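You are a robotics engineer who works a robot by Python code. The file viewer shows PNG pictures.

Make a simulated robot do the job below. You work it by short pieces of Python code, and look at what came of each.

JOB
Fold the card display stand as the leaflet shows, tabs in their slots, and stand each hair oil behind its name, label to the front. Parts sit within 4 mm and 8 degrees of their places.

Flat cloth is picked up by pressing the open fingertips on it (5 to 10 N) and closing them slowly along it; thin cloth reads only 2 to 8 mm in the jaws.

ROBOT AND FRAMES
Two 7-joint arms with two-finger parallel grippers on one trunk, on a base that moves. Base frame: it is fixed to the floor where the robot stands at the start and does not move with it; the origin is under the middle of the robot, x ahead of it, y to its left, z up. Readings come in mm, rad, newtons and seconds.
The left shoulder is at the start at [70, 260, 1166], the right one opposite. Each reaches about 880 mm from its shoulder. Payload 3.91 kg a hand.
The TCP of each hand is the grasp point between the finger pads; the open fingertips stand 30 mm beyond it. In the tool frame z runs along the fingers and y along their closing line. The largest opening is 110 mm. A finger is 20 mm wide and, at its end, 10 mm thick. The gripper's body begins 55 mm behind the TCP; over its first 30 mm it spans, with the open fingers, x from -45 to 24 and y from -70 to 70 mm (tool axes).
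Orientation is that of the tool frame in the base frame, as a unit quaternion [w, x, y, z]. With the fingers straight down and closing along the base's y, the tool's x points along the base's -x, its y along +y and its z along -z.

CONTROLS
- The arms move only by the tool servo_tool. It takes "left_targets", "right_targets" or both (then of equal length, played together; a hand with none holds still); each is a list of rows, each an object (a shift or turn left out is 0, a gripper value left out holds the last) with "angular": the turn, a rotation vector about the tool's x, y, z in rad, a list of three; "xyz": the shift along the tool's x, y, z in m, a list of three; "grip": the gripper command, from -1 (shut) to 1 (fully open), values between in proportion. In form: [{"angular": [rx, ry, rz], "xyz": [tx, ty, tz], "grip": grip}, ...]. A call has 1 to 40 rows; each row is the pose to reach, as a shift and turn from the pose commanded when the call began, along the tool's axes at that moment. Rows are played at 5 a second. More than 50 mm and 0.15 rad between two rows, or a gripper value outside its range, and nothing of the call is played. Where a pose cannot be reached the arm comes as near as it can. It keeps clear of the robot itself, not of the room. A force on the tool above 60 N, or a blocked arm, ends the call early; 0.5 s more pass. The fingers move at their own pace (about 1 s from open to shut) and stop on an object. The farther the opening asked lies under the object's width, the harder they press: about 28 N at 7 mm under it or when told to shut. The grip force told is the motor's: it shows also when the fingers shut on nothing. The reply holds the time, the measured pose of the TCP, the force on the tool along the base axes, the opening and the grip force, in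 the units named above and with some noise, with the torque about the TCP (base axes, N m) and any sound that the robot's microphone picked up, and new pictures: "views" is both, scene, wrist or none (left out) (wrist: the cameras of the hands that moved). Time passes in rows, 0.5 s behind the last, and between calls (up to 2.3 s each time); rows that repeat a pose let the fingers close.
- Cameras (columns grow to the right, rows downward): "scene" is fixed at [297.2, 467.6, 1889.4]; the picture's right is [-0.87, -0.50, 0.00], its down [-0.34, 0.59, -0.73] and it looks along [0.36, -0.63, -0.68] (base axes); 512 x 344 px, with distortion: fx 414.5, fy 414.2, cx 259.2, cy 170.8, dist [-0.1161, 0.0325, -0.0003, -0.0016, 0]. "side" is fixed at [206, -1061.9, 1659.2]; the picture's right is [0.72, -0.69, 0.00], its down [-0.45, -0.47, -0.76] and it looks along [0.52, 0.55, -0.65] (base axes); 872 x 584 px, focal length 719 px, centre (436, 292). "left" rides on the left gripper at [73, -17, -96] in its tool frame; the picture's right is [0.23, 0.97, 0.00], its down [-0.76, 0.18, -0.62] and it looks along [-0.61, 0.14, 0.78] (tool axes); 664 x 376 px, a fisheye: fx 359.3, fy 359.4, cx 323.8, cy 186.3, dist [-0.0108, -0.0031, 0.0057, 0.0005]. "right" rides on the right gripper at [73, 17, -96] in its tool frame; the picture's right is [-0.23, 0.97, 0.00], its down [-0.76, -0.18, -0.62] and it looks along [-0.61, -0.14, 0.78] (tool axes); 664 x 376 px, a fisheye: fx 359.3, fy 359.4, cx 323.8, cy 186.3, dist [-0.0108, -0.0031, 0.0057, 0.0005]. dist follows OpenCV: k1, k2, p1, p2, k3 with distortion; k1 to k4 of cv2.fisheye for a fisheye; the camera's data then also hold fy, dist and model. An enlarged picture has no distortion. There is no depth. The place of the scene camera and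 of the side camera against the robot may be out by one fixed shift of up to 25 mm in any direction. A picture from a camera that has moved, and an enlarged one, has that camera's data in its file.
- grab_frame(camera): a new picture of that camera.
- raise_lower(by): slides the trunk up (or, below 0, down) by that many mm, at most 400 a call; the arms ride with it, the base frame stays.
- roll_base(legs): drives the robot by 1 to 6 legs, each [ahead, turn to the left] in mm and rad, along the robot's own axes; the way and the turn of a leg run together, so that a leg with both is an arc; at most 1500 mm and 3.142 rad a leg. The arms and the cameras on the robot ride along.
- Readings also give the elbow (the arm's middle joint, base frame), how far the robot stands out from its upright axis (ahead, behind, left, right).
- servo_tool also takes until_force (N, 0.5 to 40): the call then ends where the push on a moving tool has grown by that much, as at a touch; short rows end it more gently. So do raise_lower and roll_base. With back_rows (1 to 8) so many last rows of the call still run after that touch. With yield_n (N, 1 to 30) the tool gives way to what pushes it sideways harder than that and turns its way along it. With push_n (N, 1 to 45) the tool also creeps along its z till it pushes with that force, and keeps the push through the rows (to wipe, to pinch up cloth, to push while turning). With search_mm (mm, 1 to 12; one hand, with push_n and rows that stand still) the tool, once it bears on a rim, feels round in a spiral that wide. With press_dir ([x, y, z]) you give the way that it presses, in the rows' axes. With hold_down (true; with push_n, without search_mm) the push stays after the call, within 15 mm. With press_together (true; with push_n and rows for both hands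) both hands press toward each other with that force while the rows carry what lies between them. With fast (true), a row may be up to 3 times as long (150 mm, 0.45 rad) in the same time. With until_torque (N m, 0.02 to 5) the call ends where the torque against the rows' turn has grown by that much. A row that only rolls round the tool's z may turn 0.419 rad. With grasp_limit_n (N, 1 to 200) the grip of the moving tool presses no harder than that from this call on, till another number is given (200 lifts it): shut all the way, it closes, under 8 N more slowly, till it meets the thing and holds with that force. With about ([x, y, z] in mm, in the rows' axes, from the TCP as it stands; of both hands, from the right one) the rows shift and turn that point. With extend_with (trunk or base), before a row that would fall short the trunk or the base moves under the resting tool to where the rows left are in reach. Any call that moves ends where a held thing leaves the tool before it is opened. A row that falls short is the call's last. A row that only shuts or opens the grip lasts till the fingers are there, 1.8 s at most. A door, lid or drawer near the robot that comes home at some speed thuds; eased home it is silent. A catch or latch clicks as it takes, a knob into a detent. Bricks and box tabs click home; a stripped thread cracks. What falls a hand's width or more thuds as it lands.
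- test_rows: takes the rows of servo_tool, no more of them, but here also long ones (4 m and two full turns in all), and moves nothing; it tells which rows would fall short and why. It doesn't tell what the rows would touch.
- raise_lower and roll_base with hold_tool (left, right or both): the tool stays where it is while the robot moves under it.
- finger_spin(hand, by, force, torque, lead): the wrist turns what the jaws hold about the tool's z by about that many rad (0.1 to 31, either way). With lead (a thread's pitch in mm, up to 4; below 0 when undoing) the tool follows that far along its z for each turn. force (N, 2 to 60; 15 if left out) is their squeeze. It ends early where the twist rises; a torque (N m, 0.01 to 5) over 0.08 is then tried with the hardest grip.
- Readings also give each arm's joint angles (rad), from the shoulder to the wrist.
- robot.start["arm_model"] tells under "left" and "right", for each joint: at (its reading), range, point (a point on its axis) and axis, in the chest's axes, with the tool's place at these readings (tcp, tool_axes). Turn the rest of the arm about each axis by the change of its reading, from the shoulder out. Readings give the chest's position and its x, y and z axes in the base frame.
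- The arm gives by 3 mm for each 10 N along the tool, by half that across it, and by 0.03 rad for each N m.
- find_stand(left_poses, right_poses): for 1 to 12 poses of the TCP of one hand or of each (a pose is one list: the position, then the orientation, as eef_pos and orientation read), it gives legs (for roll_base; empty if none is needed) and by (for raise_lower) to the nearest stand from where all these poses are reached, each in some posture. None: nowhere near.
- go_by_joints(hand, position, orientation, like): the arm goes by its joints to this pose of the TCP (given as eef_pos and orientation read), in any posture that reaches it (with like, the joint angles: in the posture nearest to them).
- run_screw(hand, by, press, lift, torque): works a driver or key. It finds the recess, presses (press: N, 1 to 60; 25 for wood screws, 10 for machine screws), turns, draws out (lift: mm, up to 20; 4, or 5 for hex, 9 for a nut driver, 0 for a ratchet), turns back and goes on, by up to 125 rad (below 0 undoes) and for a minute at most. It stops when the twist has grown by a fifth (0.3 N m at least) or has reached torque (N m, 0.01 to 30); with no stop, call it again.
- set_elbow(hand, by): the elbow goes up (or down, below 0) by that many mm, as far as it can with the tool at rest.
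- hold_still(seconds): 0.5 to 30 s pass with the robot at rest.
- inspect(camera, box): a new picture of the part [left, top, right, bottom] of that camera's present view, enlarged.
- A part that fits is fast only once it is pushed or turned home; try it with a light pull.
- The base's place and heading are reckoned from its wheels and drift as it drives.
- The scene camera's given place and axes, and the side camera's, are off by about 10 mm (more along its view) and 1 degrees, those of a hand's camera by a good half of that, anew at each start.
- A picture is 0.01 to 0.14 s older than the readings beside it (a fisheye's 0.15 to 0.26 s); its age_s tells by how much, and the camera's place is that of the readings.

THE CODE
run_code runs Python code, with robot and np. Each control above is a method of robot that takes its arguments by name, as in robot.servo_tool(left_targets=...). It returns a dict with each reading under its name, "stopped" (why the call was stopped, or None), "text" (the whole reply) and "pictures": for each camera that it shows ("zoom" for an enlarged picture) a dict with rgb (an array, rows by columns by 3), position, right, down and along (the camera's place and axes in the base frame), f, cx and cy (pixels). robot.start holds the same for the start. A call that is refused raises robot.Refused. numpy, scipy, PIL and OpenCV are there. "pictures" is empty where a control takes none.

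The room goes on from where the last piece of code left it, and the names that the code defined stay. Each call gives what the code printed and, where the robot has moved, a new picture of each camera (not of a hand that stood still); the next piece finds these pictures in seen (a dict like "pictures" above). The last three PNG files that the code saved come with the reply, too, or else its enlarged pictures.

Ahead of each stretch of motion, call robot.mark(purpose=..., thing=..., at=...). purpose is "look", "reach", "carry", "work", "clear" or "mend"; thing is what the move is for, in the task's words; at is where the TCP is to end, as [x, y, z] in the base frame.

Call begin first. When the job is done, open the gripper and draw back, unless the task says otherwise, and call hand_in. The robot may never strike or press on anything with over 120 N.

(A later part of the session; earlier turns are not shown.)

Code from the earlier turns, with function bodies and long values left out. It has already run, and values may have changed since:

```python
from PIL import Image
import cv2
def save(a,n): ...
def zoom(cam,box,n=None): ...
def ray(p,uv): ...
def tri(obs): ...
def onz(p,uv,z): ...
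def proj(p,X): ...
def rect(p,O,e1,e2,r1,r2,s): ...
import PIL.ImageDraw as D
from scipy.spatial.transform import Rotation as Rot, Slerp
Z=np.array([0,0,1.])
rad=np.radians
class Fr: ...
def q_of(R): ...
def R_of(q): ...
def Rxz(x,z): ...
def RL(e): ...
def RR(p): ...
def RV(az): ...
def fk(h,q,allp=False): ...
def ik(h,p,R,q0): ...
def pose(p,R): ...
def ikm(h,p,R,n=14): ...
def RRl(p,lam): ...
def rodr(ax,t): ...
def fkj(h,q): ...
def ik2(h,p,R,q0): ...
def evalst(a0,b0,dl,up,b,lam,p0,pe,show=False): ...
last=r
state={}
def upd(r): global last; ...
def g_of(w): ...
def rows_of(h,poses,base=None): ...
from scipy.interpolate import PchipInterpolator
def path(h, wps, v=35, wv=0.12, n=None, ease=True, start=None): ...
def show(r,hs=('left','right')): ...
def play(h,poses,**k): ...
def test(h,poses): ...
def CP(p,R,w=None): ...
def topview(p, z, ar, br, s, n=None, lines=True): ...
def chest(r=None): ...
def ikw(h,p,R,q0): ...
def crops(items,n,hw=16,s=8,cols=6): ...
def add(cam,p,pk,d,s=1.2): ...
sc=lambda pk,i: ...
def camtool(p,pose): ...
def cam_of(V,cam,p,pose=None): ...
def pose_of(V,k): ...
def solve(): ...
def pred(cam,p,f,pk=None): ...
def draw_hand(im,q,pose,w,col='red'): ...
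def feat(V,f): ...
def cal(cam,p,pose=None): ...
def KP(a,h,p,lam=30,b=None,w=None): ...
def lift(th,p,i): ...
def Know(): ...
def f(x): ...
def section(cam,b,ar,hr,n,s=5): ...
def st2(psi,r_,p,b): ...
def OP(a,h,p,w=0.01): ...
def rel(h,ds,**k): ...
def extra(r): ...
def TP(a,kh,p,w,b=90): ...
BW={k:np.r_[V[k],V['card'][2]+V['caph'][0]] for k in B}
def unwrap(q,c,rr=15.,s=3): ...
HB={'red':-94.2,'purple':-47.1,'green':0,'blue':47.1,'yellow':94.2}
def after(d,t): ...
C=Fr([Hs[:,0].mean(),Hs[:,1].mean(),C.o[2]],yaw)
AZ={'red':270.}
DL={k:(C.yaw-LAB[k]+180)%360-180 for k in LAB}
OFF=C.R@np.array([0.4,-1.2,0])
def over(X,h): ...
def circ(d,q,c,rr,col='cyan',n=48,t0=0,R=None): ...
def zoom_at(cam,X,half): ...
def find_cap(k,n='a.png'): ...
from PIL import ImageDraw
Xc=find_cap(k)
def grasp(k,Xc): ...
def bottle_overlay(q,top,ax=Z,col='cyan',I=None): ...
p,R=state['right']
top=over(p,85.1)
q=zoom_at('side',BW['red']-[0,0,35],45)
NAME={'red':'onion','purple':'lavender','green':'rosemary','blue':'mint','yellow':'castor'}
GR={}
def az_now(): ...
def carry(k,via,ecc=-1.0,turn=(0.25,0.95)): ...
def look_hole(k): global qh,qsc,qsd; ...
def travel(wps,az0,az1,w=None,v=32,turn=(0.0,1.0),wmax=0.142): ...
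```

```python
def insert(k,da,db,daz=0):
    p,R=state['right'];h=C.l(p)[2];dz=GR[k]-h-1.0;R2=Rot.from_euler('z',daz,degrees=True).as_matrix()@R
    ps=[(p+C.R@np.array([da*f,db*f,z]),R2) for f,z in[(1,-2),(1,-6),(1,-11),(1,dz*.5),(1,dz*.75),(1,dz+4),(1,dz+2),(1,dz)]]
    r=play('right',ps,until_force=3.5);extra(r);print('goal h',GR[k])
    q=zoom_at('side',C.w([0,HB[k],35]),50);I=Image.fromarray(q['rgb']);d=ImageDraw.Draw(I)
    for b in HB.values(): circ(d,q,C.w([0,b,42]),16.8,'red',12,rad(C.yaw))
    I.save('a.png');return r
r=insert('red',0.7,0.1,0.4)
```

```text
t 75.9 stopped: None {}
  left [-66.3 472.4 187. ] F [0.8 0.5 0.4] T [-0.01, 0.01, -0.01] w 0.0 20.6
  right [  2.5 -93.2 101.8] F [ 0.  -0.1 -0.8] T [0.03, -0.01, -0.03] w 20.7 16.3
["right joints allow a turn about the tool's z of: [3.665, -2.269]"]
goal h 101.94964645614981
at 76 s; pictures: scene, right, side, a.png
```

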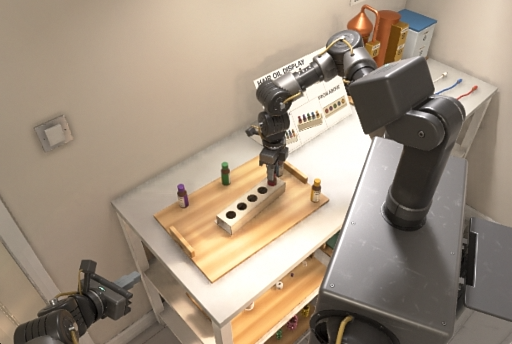

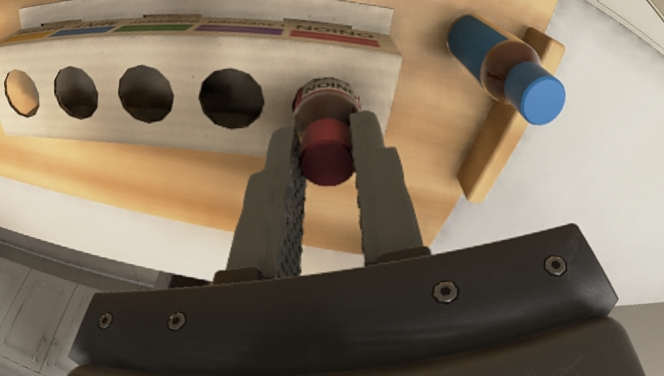

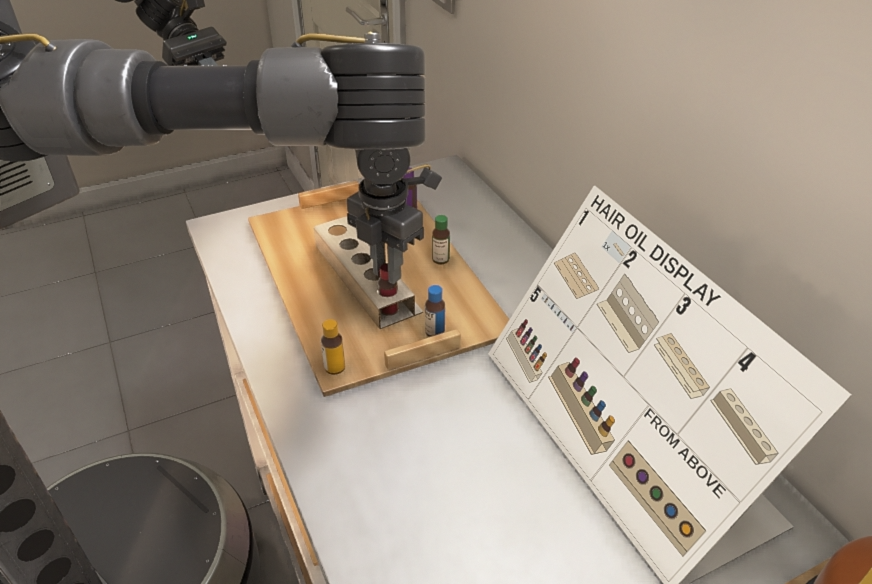

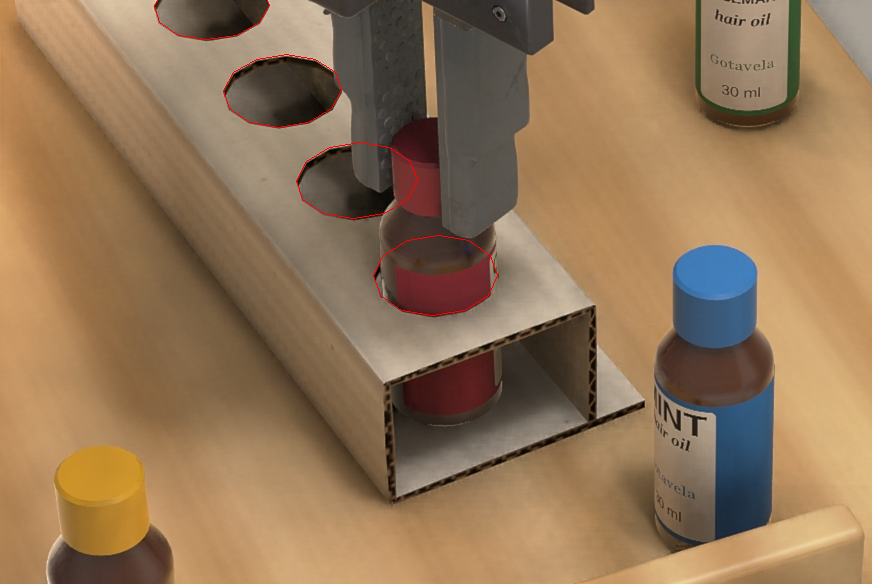

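```python
def release_and_next(k,nk,via,down=1.2):
    p,R=state['right'];p0=p-[0,0,down];L=C.l(p)
    robot.mark(purpose='clear',thing=NAME[k]+' hair oil',at=(p+[0,0,32]).tolist())
    ps=[(p0,R),(p0,R,36),(p0,R,36),(p0,R,36),(p0+[0,0,4],R,36),(p0+[0,0,16],R,36),(p0+[0,0,32],R,36)]
    r=play('right',ps);extra(r)
    if nk is None: return
    a0=AZ[k]+DL[k];a0+=(az_now()-a0+180)%360-180;E=C.l(over(BW[nk]+OFF,130))
    robot.mark(purpose='reach',thing=NAME[nk]+' hair oil',at=over(BW[nk]+OFF,99.5).tolist())
    ps=travel(list(via)+[E],a0,AZ[nk],w=40,v=42)
    t=robot.test_rows(right_targets=rows_of('right',ps))['text']
    if not t.startswith('every'): print(t);return
    r=play('right',ps);extra(r);return find_cap(nk)
OFF=C.R@np.array([0.6,0.5,0])
AZ.update(purple=380.,green=279.,yellow=408.,blue=259.)
Xc=release_and_next('red','purple',[(40,-45,145),(130,90,145)])
def labels(ks,n):
    ims=[]
    for k in ks:
        X=C.w([0,HB[k],0])
        qa=zoom_at('side',X+[0,0,50],40);qb=zoom_at('scene',X+[0,0,50],18)
        ims+=[unwrap(qa,X,15.5,4)[:130],unwrap(qb,X,15.5,4)[:130]]
    im=Image.fromarray(np.vstack(ims));d=D.Draw(im)
    for a in (C.yaw+360-55.5,C.yaw+55.5,C.yaw+180-17.5,C.yaw+180+17.5):
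        for j in range(len(ims)): d.line([a*3,j*130,a*3,j*130+50],fill='white')
    im.save(n)
labels(['red'],'b.png')
```

```text
t 78.0 stopped: None {}
  left [-66.7 472.5 187.2] F [0.7 0.7 0.3] T [0.0, 0.0, 0.01] w 0.0 20.2
  right [  1.7 -93.1 132.4] F [ 0.7 -0.3  0.1] T [0.0, -0.04, -0.01] w 35.9 0.1
["right joints allow a turn about the tool's z of: [3.665, -2.269]"]
t 80.7 stopped: None {}
  left [-66.4 472.6 187. ] F [ 0.1 -0.2 -0.3] T [0.0, -0.03, -0.04] w 0.0 19.9
  right [169.4 144.8 129.4] F [-0.5  0.3 -0.2] T [0.02, 0.04, 0.0] w 39.6 0.1
["right joints allow a turn about the tool's z of: [4.014, -2.443]"]
cap purple [168.2 144.6  85.1] shift -2.2 -0.2 score 68.0
at 81 s; pictures: scene, right, side, a.png, b.png
```

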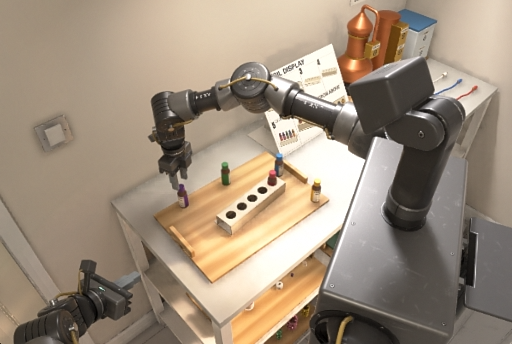

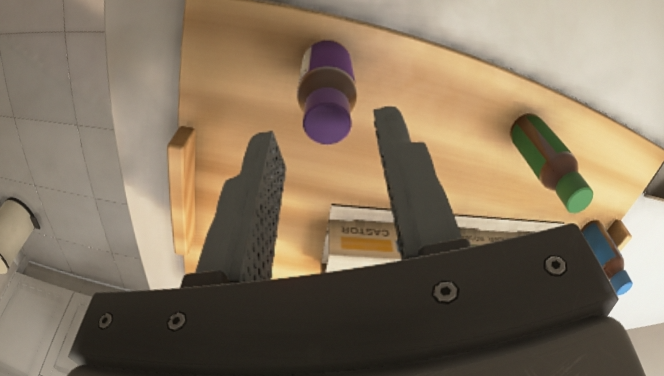

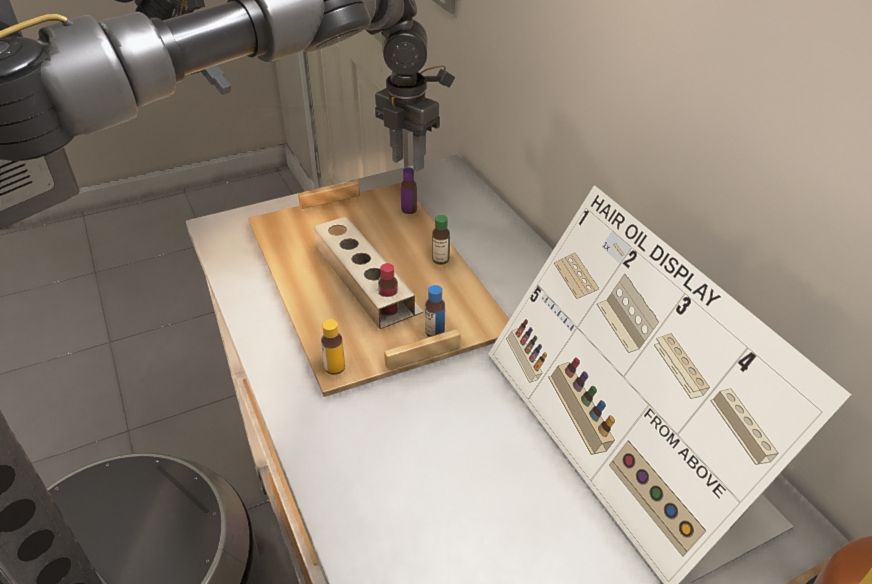

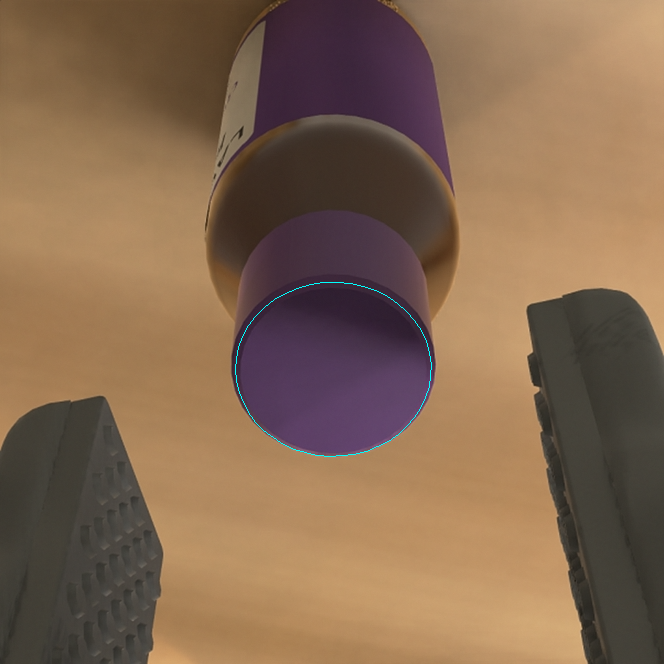

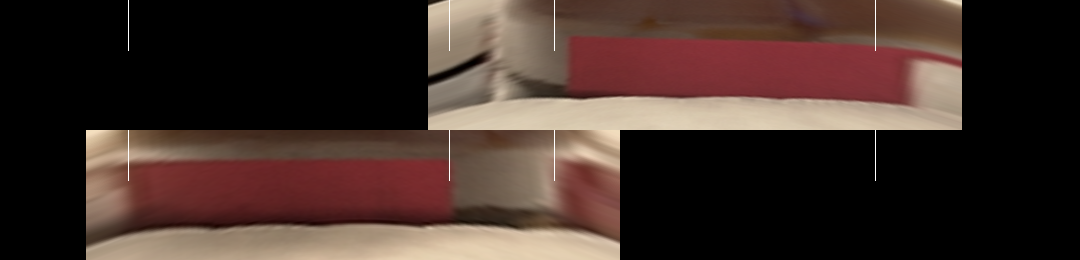

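```python
r=grasp('purple',Xc+0.6*state['right'][1][:,0])
if 19<r['right_width']<23:
    r=carry('purple',[(167,141,133),(120,90,168),(14,-30,168)],ecc=-0.6);look_hole('purple')
```

```text
t 83.0 stopped: None {}
  left [-66.5 472.6 187. ] F [ 0.3 -0.7 -1.4] T [-0.01, -0.02, 0.03] w 0.0 20.7
  right [169.7 145.5  99.8] F [-0.5 -0.   0.4] T [0.01, 0.02, 0.0] w 20.8 18.3
["right joints allow a turn about the tool's z of: [4.189, -2.443]"]
t 86.6 stopped: None {}
  left [-66.4 472.6 187. ] F [ 0.2 -0.6  0.1] T [0.01, -0.02, -0.02] w 0.0 19.8
  right [ -1.5 -47.4 149.5] F [-0.   0.5 -0.4] T [-0.01, 0.02, 0.01] w 20.8 18.7
["right joints allow a turn about the tool's z of: [1.745, -4.189]"]
-81.14095021805485 278.79539052206053
at 87 s; pictures: scene, right, side, a.png, b.png, c.png
```

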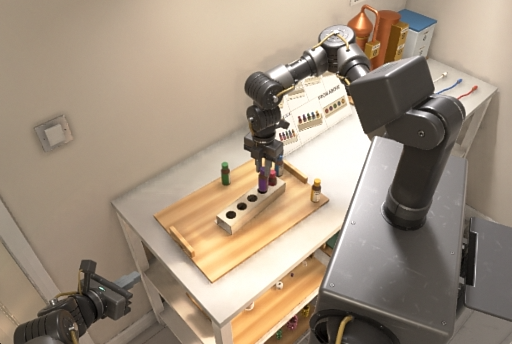

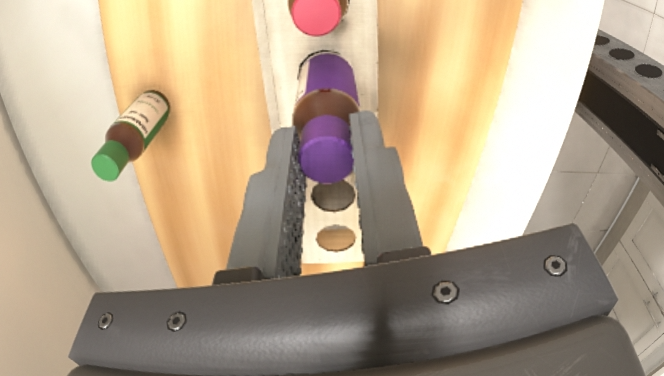

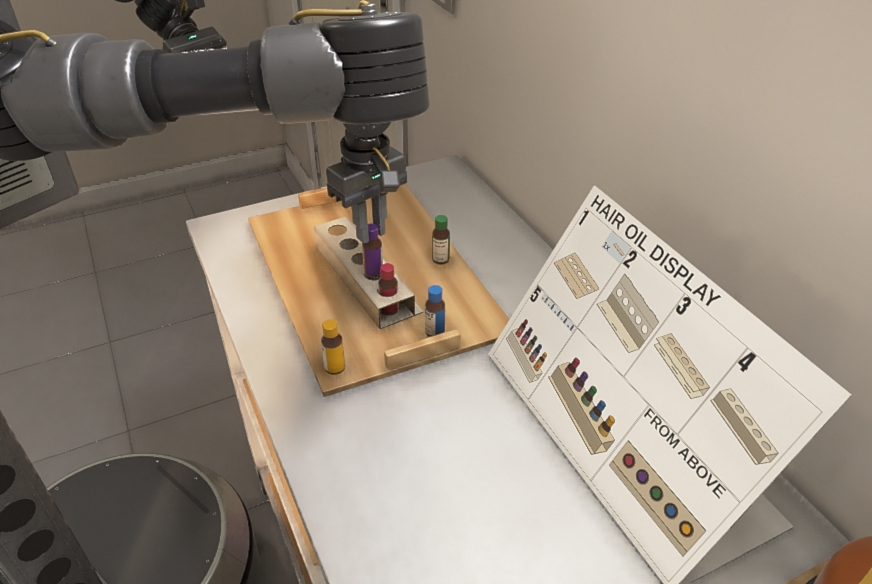

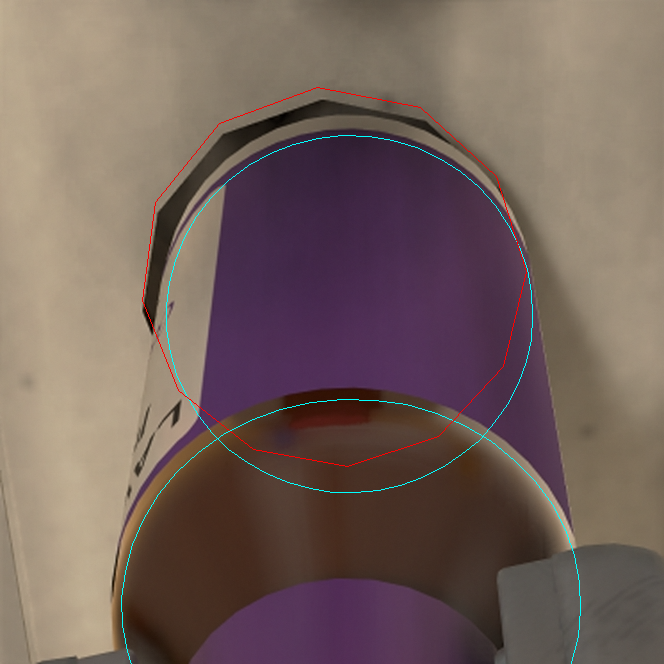

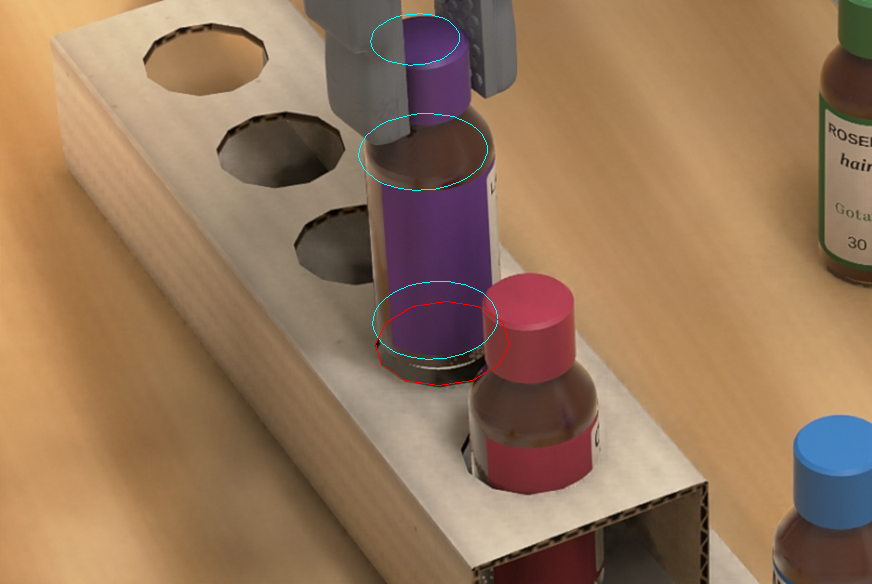

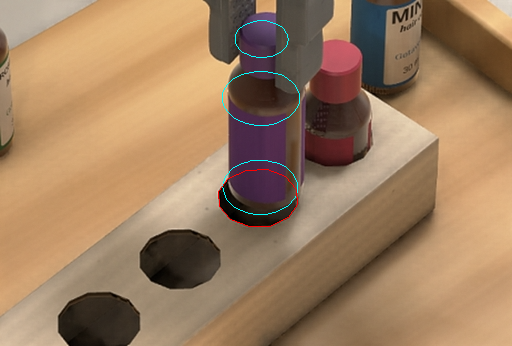

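```python
def sil(k,n='b.png'):
    global E1
    X=C.w([0,HB[k],0]);ims=[];E1=[]
    for q in(qsd,qsc):
        e=np.cross(X-q['position'],Z);e/=np.linalg.norm(e);E1.append((C.R.T@e)[:2])
        a=rect(q,X,e,-Z,(-25,25),(-135,-15),12);a=cv2.resize(a,(600,480),interpolation=cv2.INTER_AREA);I=Image.fromarray(a);d=ImageDraw.Draw(I)
        for x in(-15.5,15.5):
            for y in range(100,400,30): d.line([300+x*12,y,300+x*12,y+10],fill='cyan')
        for x in(-10.7,10.7): d.line([300+x*12,10,300+x*12,40],fill='cyan')
        ims.append(np.array(I))
    save(np.hstack(ims),n)
def corr(u1,u2): return -np.linalg.solve(np.array(E1),[u1,u2])
sil('purple')
```

```text
at 87 s; pictures: b.png
```

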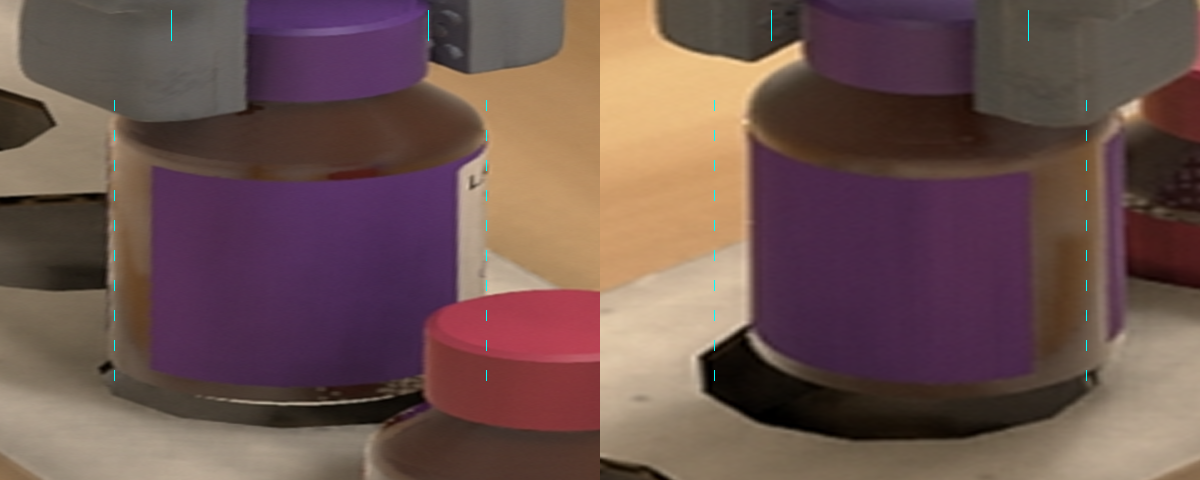

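```python
c=corr(-0.33,3.2);print(c)
r=insert('purple',*(0.9*c))
```

```text
[1.7 2.9]
t 89.5 stopped: None {}
  left [-66.3 472.4 187. ] F [0.3 0.6 0.5] T [0.0, 0.01, -0.02] w 0.0 20.4
  right [  0.8 -45.5 101.6] F [-0.4 -0.6 -1.6] T [-0.01, -0.03, -0.01] w 20.8 18.6
["right joints allow a turn about the tool's z of: [1.745, -4.189]"]
goal h 102.84964645614978
at 89 s; pictures: scene, right, side, a.png
```

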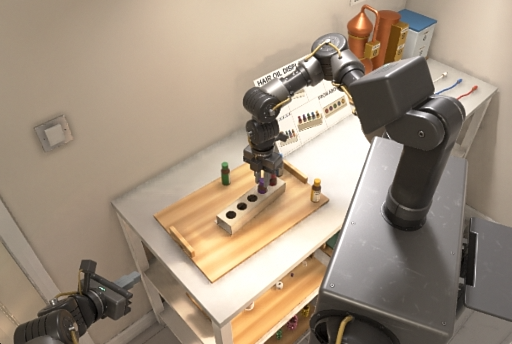

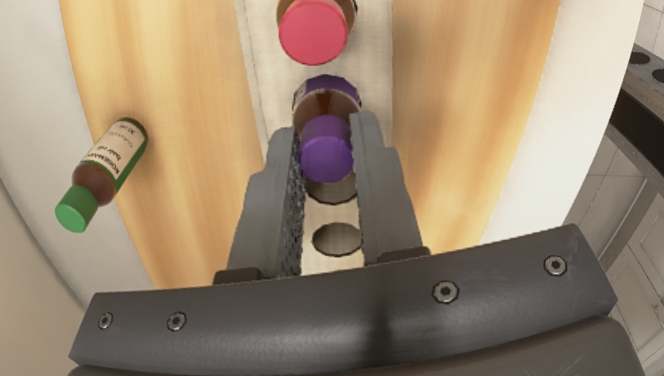

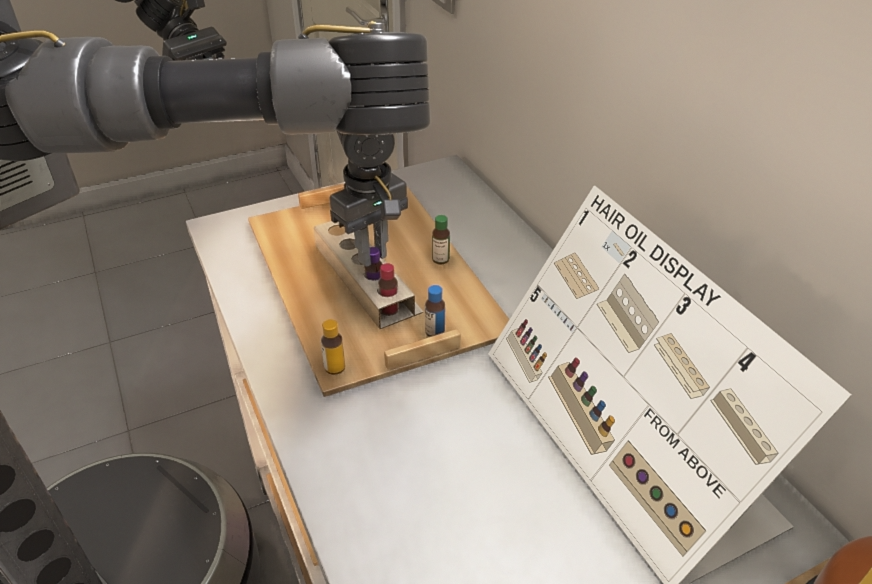

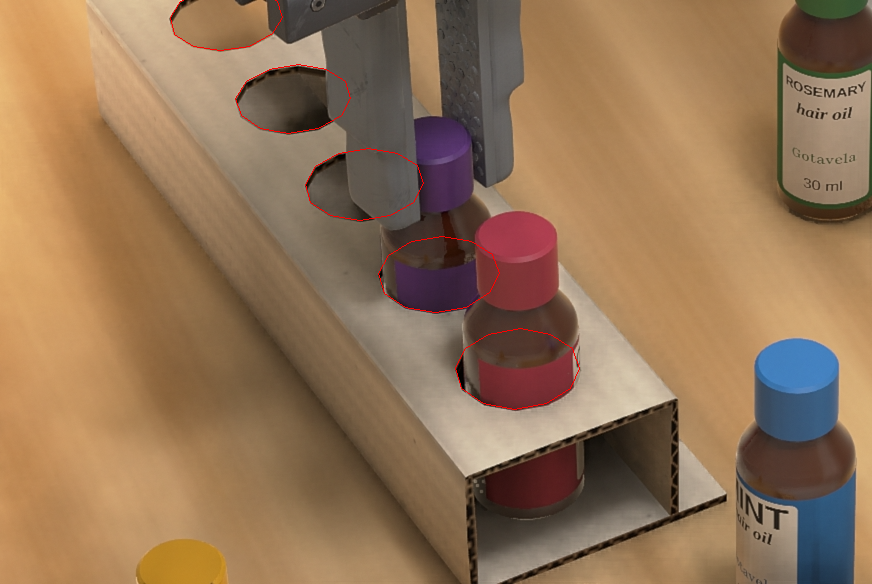

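```python
Xc=release_and_next('purple','green',[(70,-34,138)],down=1.3)
labels(['purple'],'b.png')
```

```text
t 91.5 stopped: None {}
  left [-66.6 472.7 187.1] F [ 0.4  0.2 -0.4] T [0.02, 0.0, -0.03] w 0.0 20.4
  right [  0.3 -44.9 131.3] F [-0.4  0.  -0.1] T [-0.01, -0.03, -0.03] w 35.3 0.1
["right joints allow a turn about the tool's z of: [1.745, -4.189]"]
t 93.2 stopped: None {}
  left [-66.4 472.3 187.2] F [ 0.4 -0.  -0.3] T [0.02, -0.01, -0.02] w 0.0 20.2
  right [143.8 -21.2 131.9] F [-0.4 -0.2 -0.8] T [-0.02, 0.02, -0.01] w 40.7 0.0
["right joints allow a turn about the tool's z of: [2.269, -4.014]"]
cap green [143.4 -18.4  85.1] shift 0.4 1.6 score 58.0
at 93 s; pictures: scene, right, side, a.png, b.png
```

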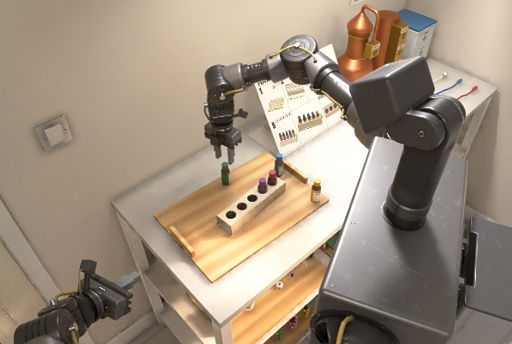

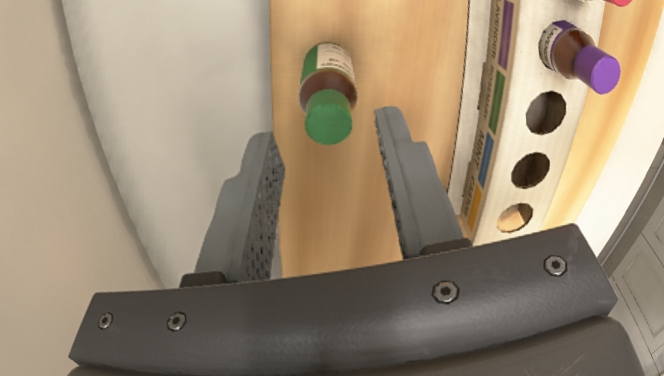

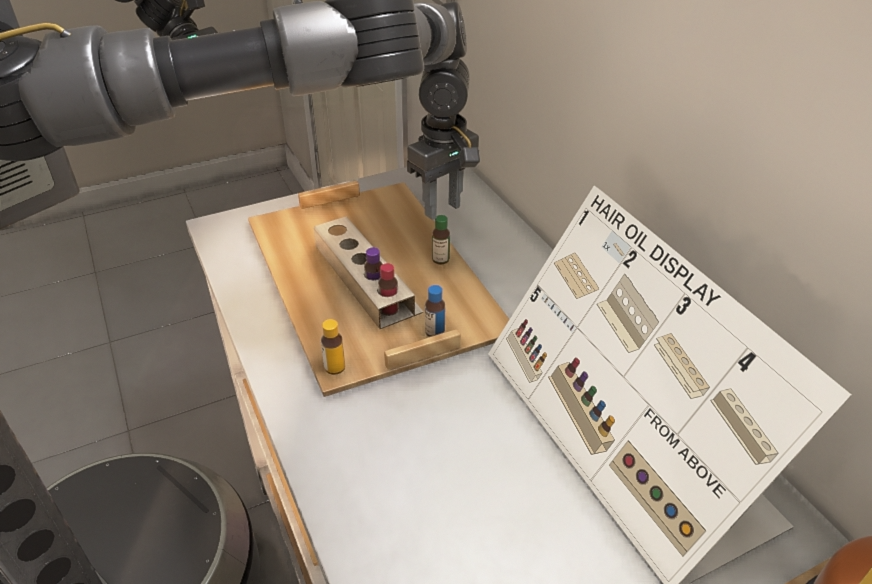

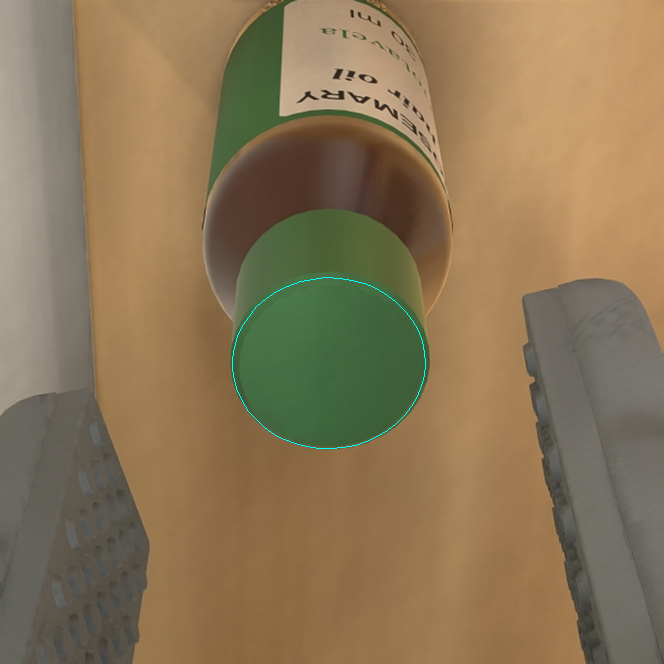

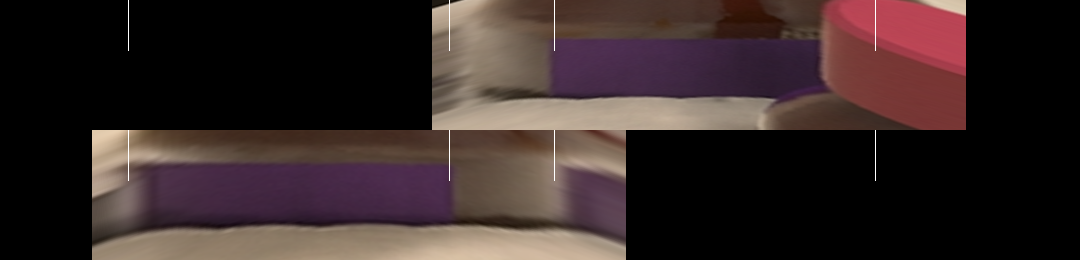

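```python
def look2(k):
    look_hole(k);sil(k)
    import os;os.remove('c.png')
r=grasp('green',Xc+0.6*state['right'][1][:,0])
if 19<r['right_width']<23:
    r=carry('green',[(140,-18,132),(100,-9,164),(16,0,165)],ecc=-0.2);look2('green')
```

```text
t 95.9 stopped: None {}
  left [-66.3 472.5 186.9] F [0.3 0.4 0.5] T [-0.01, -0.02, -0.03] w 0.0 19.7
  right [144.3 -18.5  99.2] F [-0.2  0.6  1.3] T [0.01, 0.03, 0.0] w 20.6 18.2
["right joints allow a turn about the tool's z of: [2.269, -4.014]"]
t 100.2 stopped: None {}
  left [-66.4 472.7 187. ] F [-1.2 -0.3 -0.4] T [0.01, -0.01, 0.01] w 0.0 20.1
  right [  0.1   0.3 151.9] F [-0.3 -0.1 -0.7] T [-0.01, -0.01, -0.01] w 20.6 18.1
["right joints allow a turn about the tool's z of: [3.84, -2.094]"]
47.55134237071626 407.81153924810644
at 100 s; pictures: scene, right, side, a.png, b.png
```

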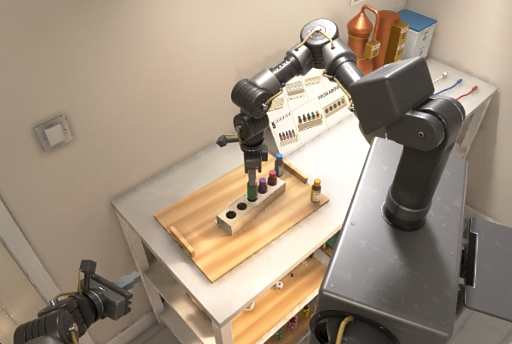

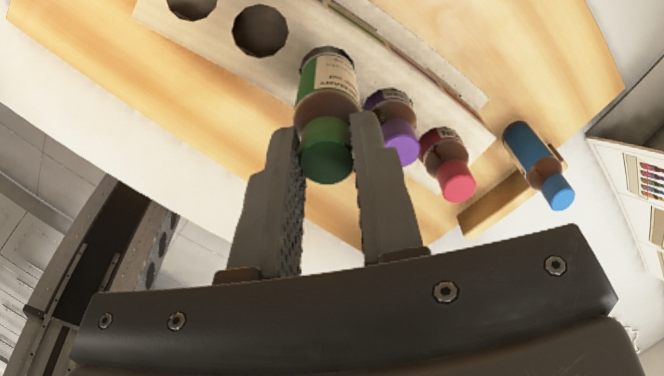

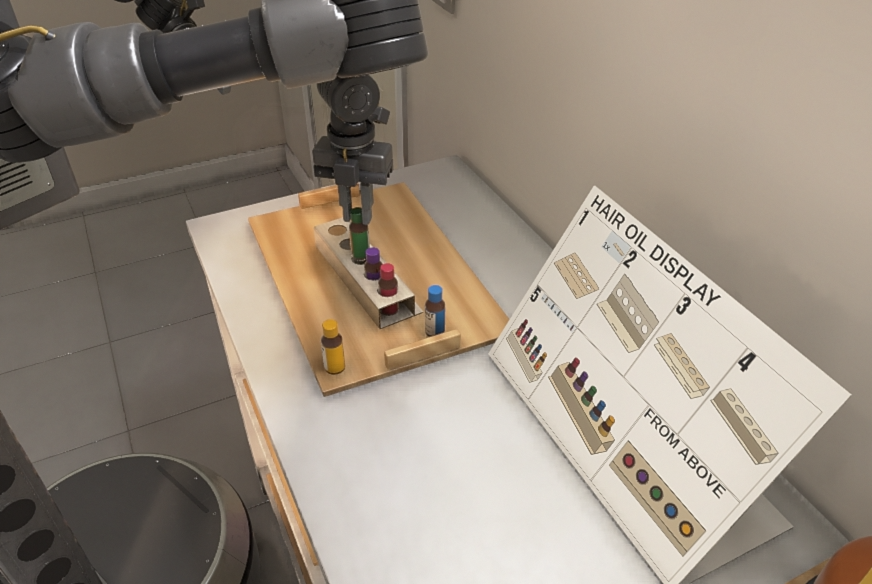

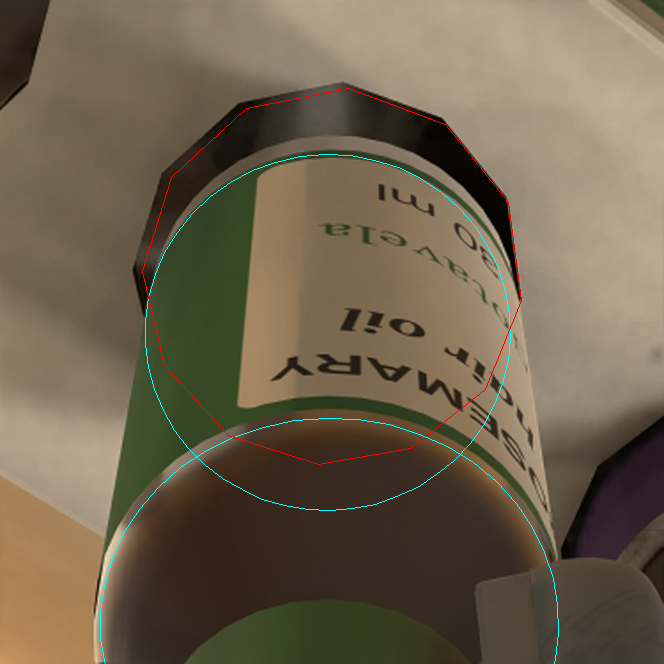

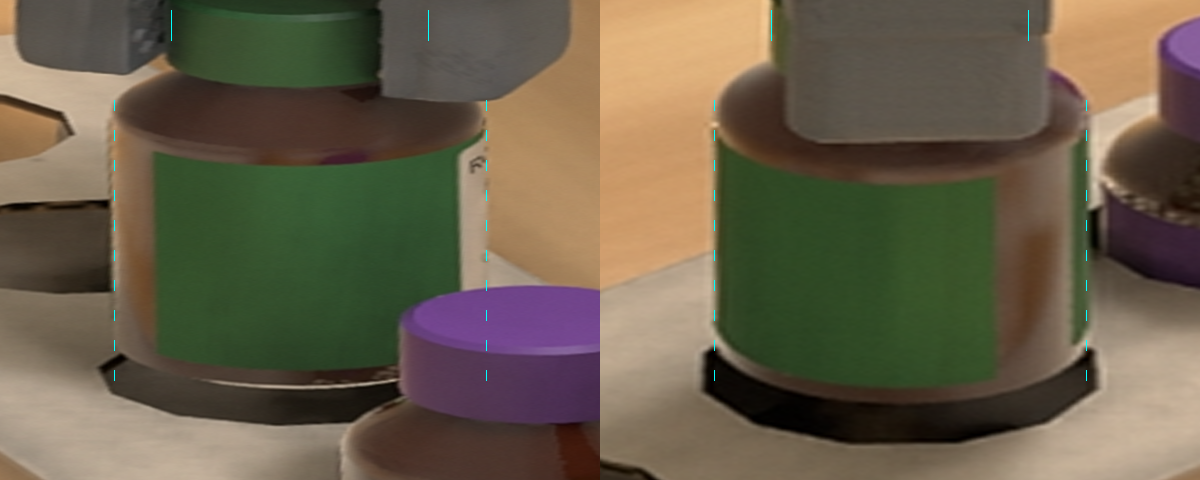

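```python
GR['green']-=1.2
r=insert('green',-0.1,0,0.3)
```

```text
t 103.3 stopped: stopped in row 8 (right hand): the force on the tool changed by as much as was asked; the commanded pose now lies on the row's line, as far along as the tool got {}
  left [-66.1 472.5 186.7] F [ 0.2 -0.4  0.7] T [0.01, -0.01, -0.03] w 0.0 19.5
  right [  1.4  -0.4 102.3] F [ 0.6 -0.1 -0.3] T [-0.02, 0.01, -0.02] w 20.6 18.5
["right joints allow a turn about the tool's z of: [4.014, -2.094]", "stopped in row 8 (right hand): the force on the tool changed by as much as was asked; the commanded pose now lies on the row's line, as far along as the tool got"]
goal h 101.04964645614987
at 103 s; pictures: scene, right, side, a.png
```

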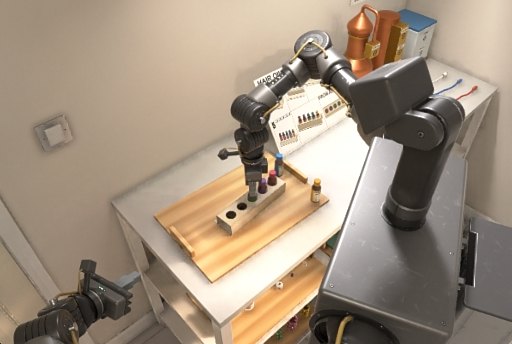

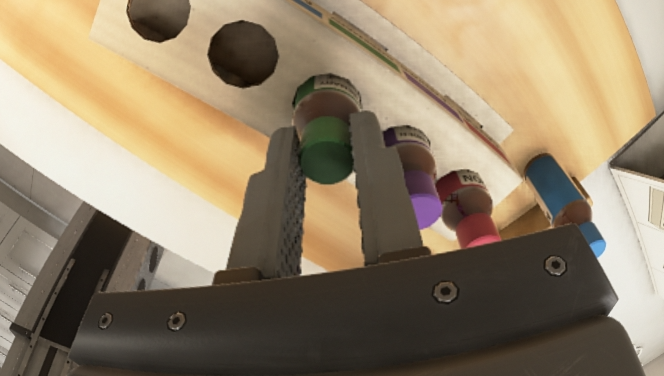

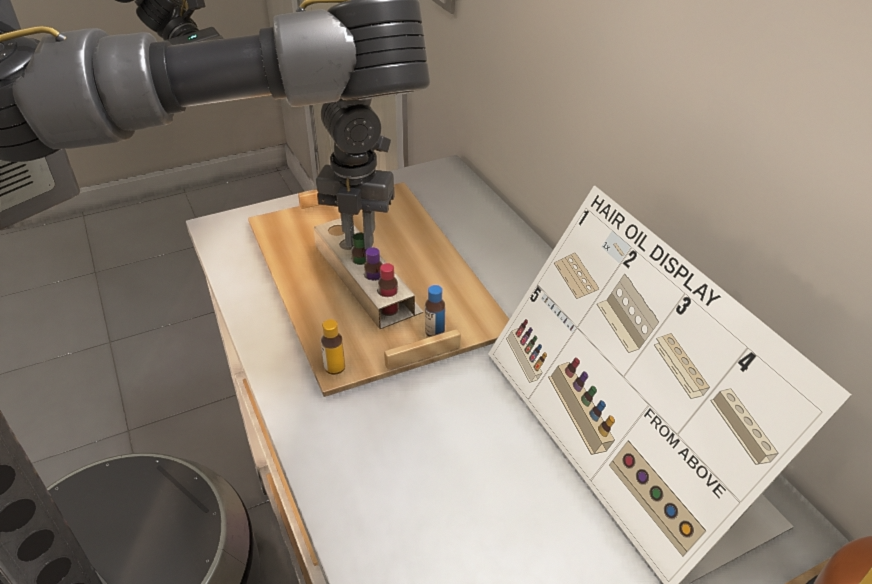

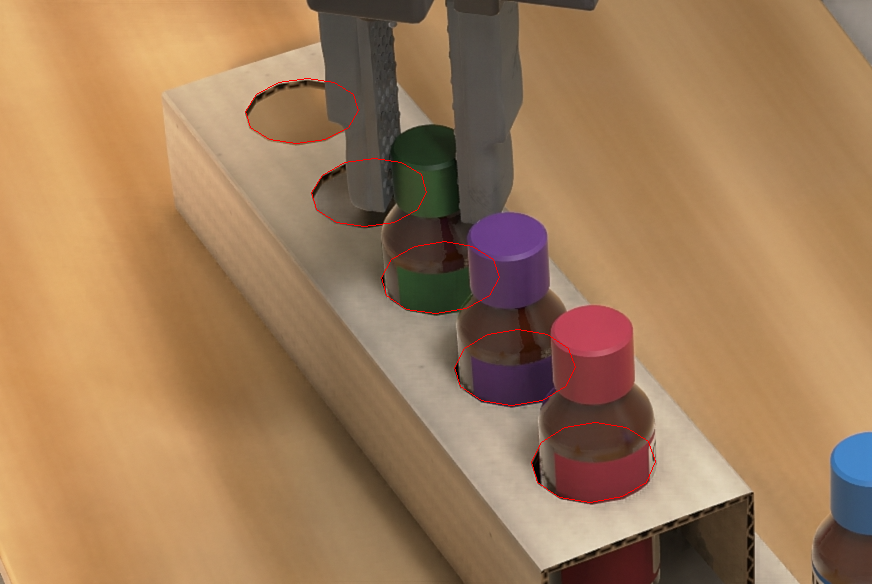

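```python
Xc=release_and_next('green','yellow',[(-40,-35,142),(-105,-130,142)],down=0.3)
labels(['green'],'b.png');print(last['right_joint angles'])
```

```text
t 105.3 stopped: None {}
  left [-66.7 472.6 187.1] F [ 0.9 -0.3  0.3] T [0.0, 0.0, 0.0] w 0.0 20.1
  right [ -1.    0.4 133.1] F [-0.1 -0.7 -0.1] T [0.01, -0.01, 0.0] w 35.6 0.1
["right joints allow a turn about the tool's z of: [3.84, -2.094]"]
t 107.3 stopped: None {}
  left [-66.5 472.4 187.1] F [-0.1  0.6 -0.2] T [0.02, 0.01, -0.04] w 0.0 20.0
  right [-127.5 -164.8  129.1] F [-0.  -0.3  0.3] T [0.03, 0.04, -0.01] w 39.6 0.1
["right joints allow a turn about the tool's z of: [4.014, -1.745]"]
cap yellow [-125.9 -164.6   85.1] shift 0.8 0.8 score 70.0
[1.965, 1.461, -2.231, 2.412, -1.356, -0.168, -1.145]
at 107 s; pictures: scene, right, side, a.png, b.png
```

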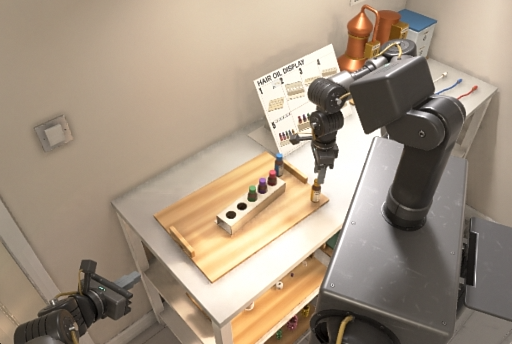

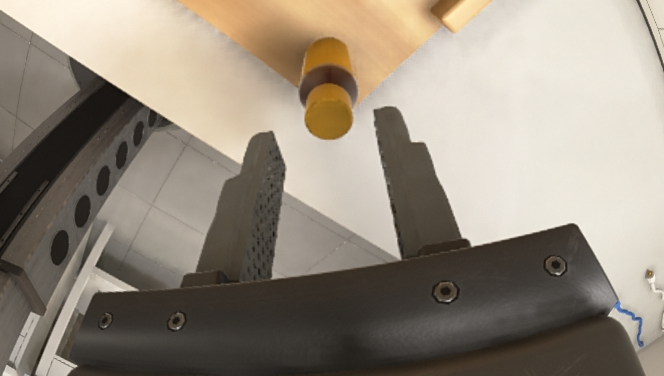

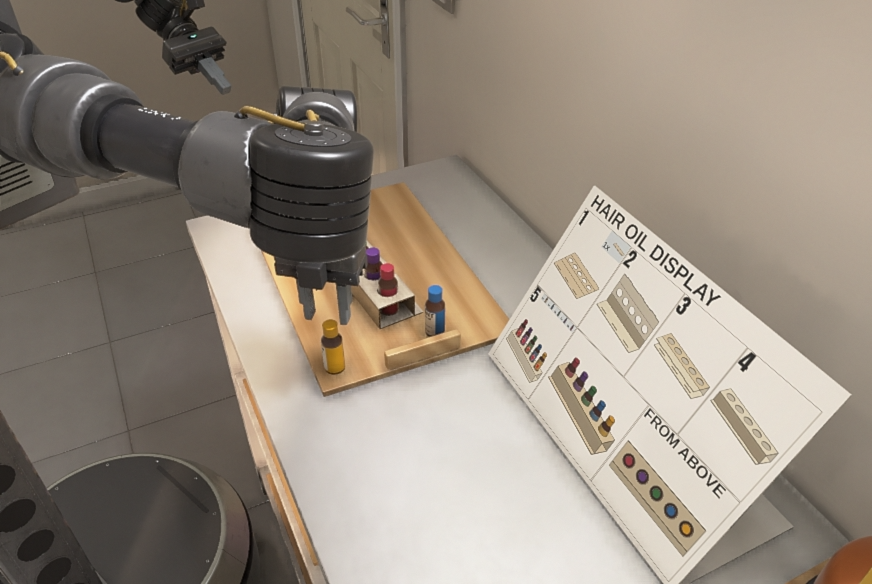

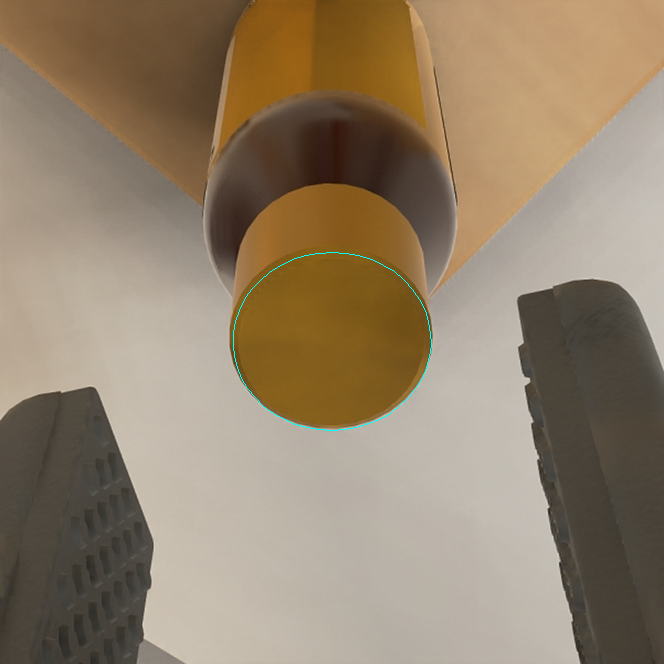

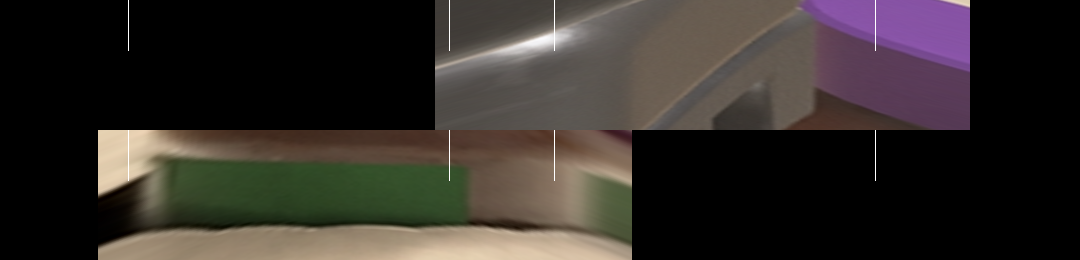

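```python
r=grasp('yellow',Xc+0.4*state['right'][1][:,0])
if 19<r['right_width']<23:
    r=carry('yellow',[(-124,-158,128),(-105,-70,160),(-68,25,168),(-13,85,166)],ecc=-0.2);look2('yellow')
    labels(['red','purple','green'],'c.png')
```

```text
t 109.8 stopped: None {}
  left [-66.5 472.5 187. ] F [-0.   0.6 -0.2] T [0.01, -0.01, 0.02] w 0.0 20.1
  right [-124.3 -164.3  100.3] F [-0.2 -0.2  1.1] T [-0.02, 0.01, 0.0] w 20.6 17.0
["right joints allow a turn about the tool's z of: [4.189, -1.745]"]
t 114.6 stopped: None {}
  left [-66.4 472.6 186.9] F [-0.5 -0.8  0.2] T [0.0, -0.01, -0.02] w 0.0 20.2
  right [ -0.   94.  151.1] F [-0.7  0.2 -0.5] T [0.01, -0.01, 0.0] w 20.6 16.8
["right joints allow a turn about the tool's z of: [1.222, -4.887]"]
-101.17568686715593 258.61282117304
at 115 s; pictures: scene, right, side, a.png, b.png, c.png
```

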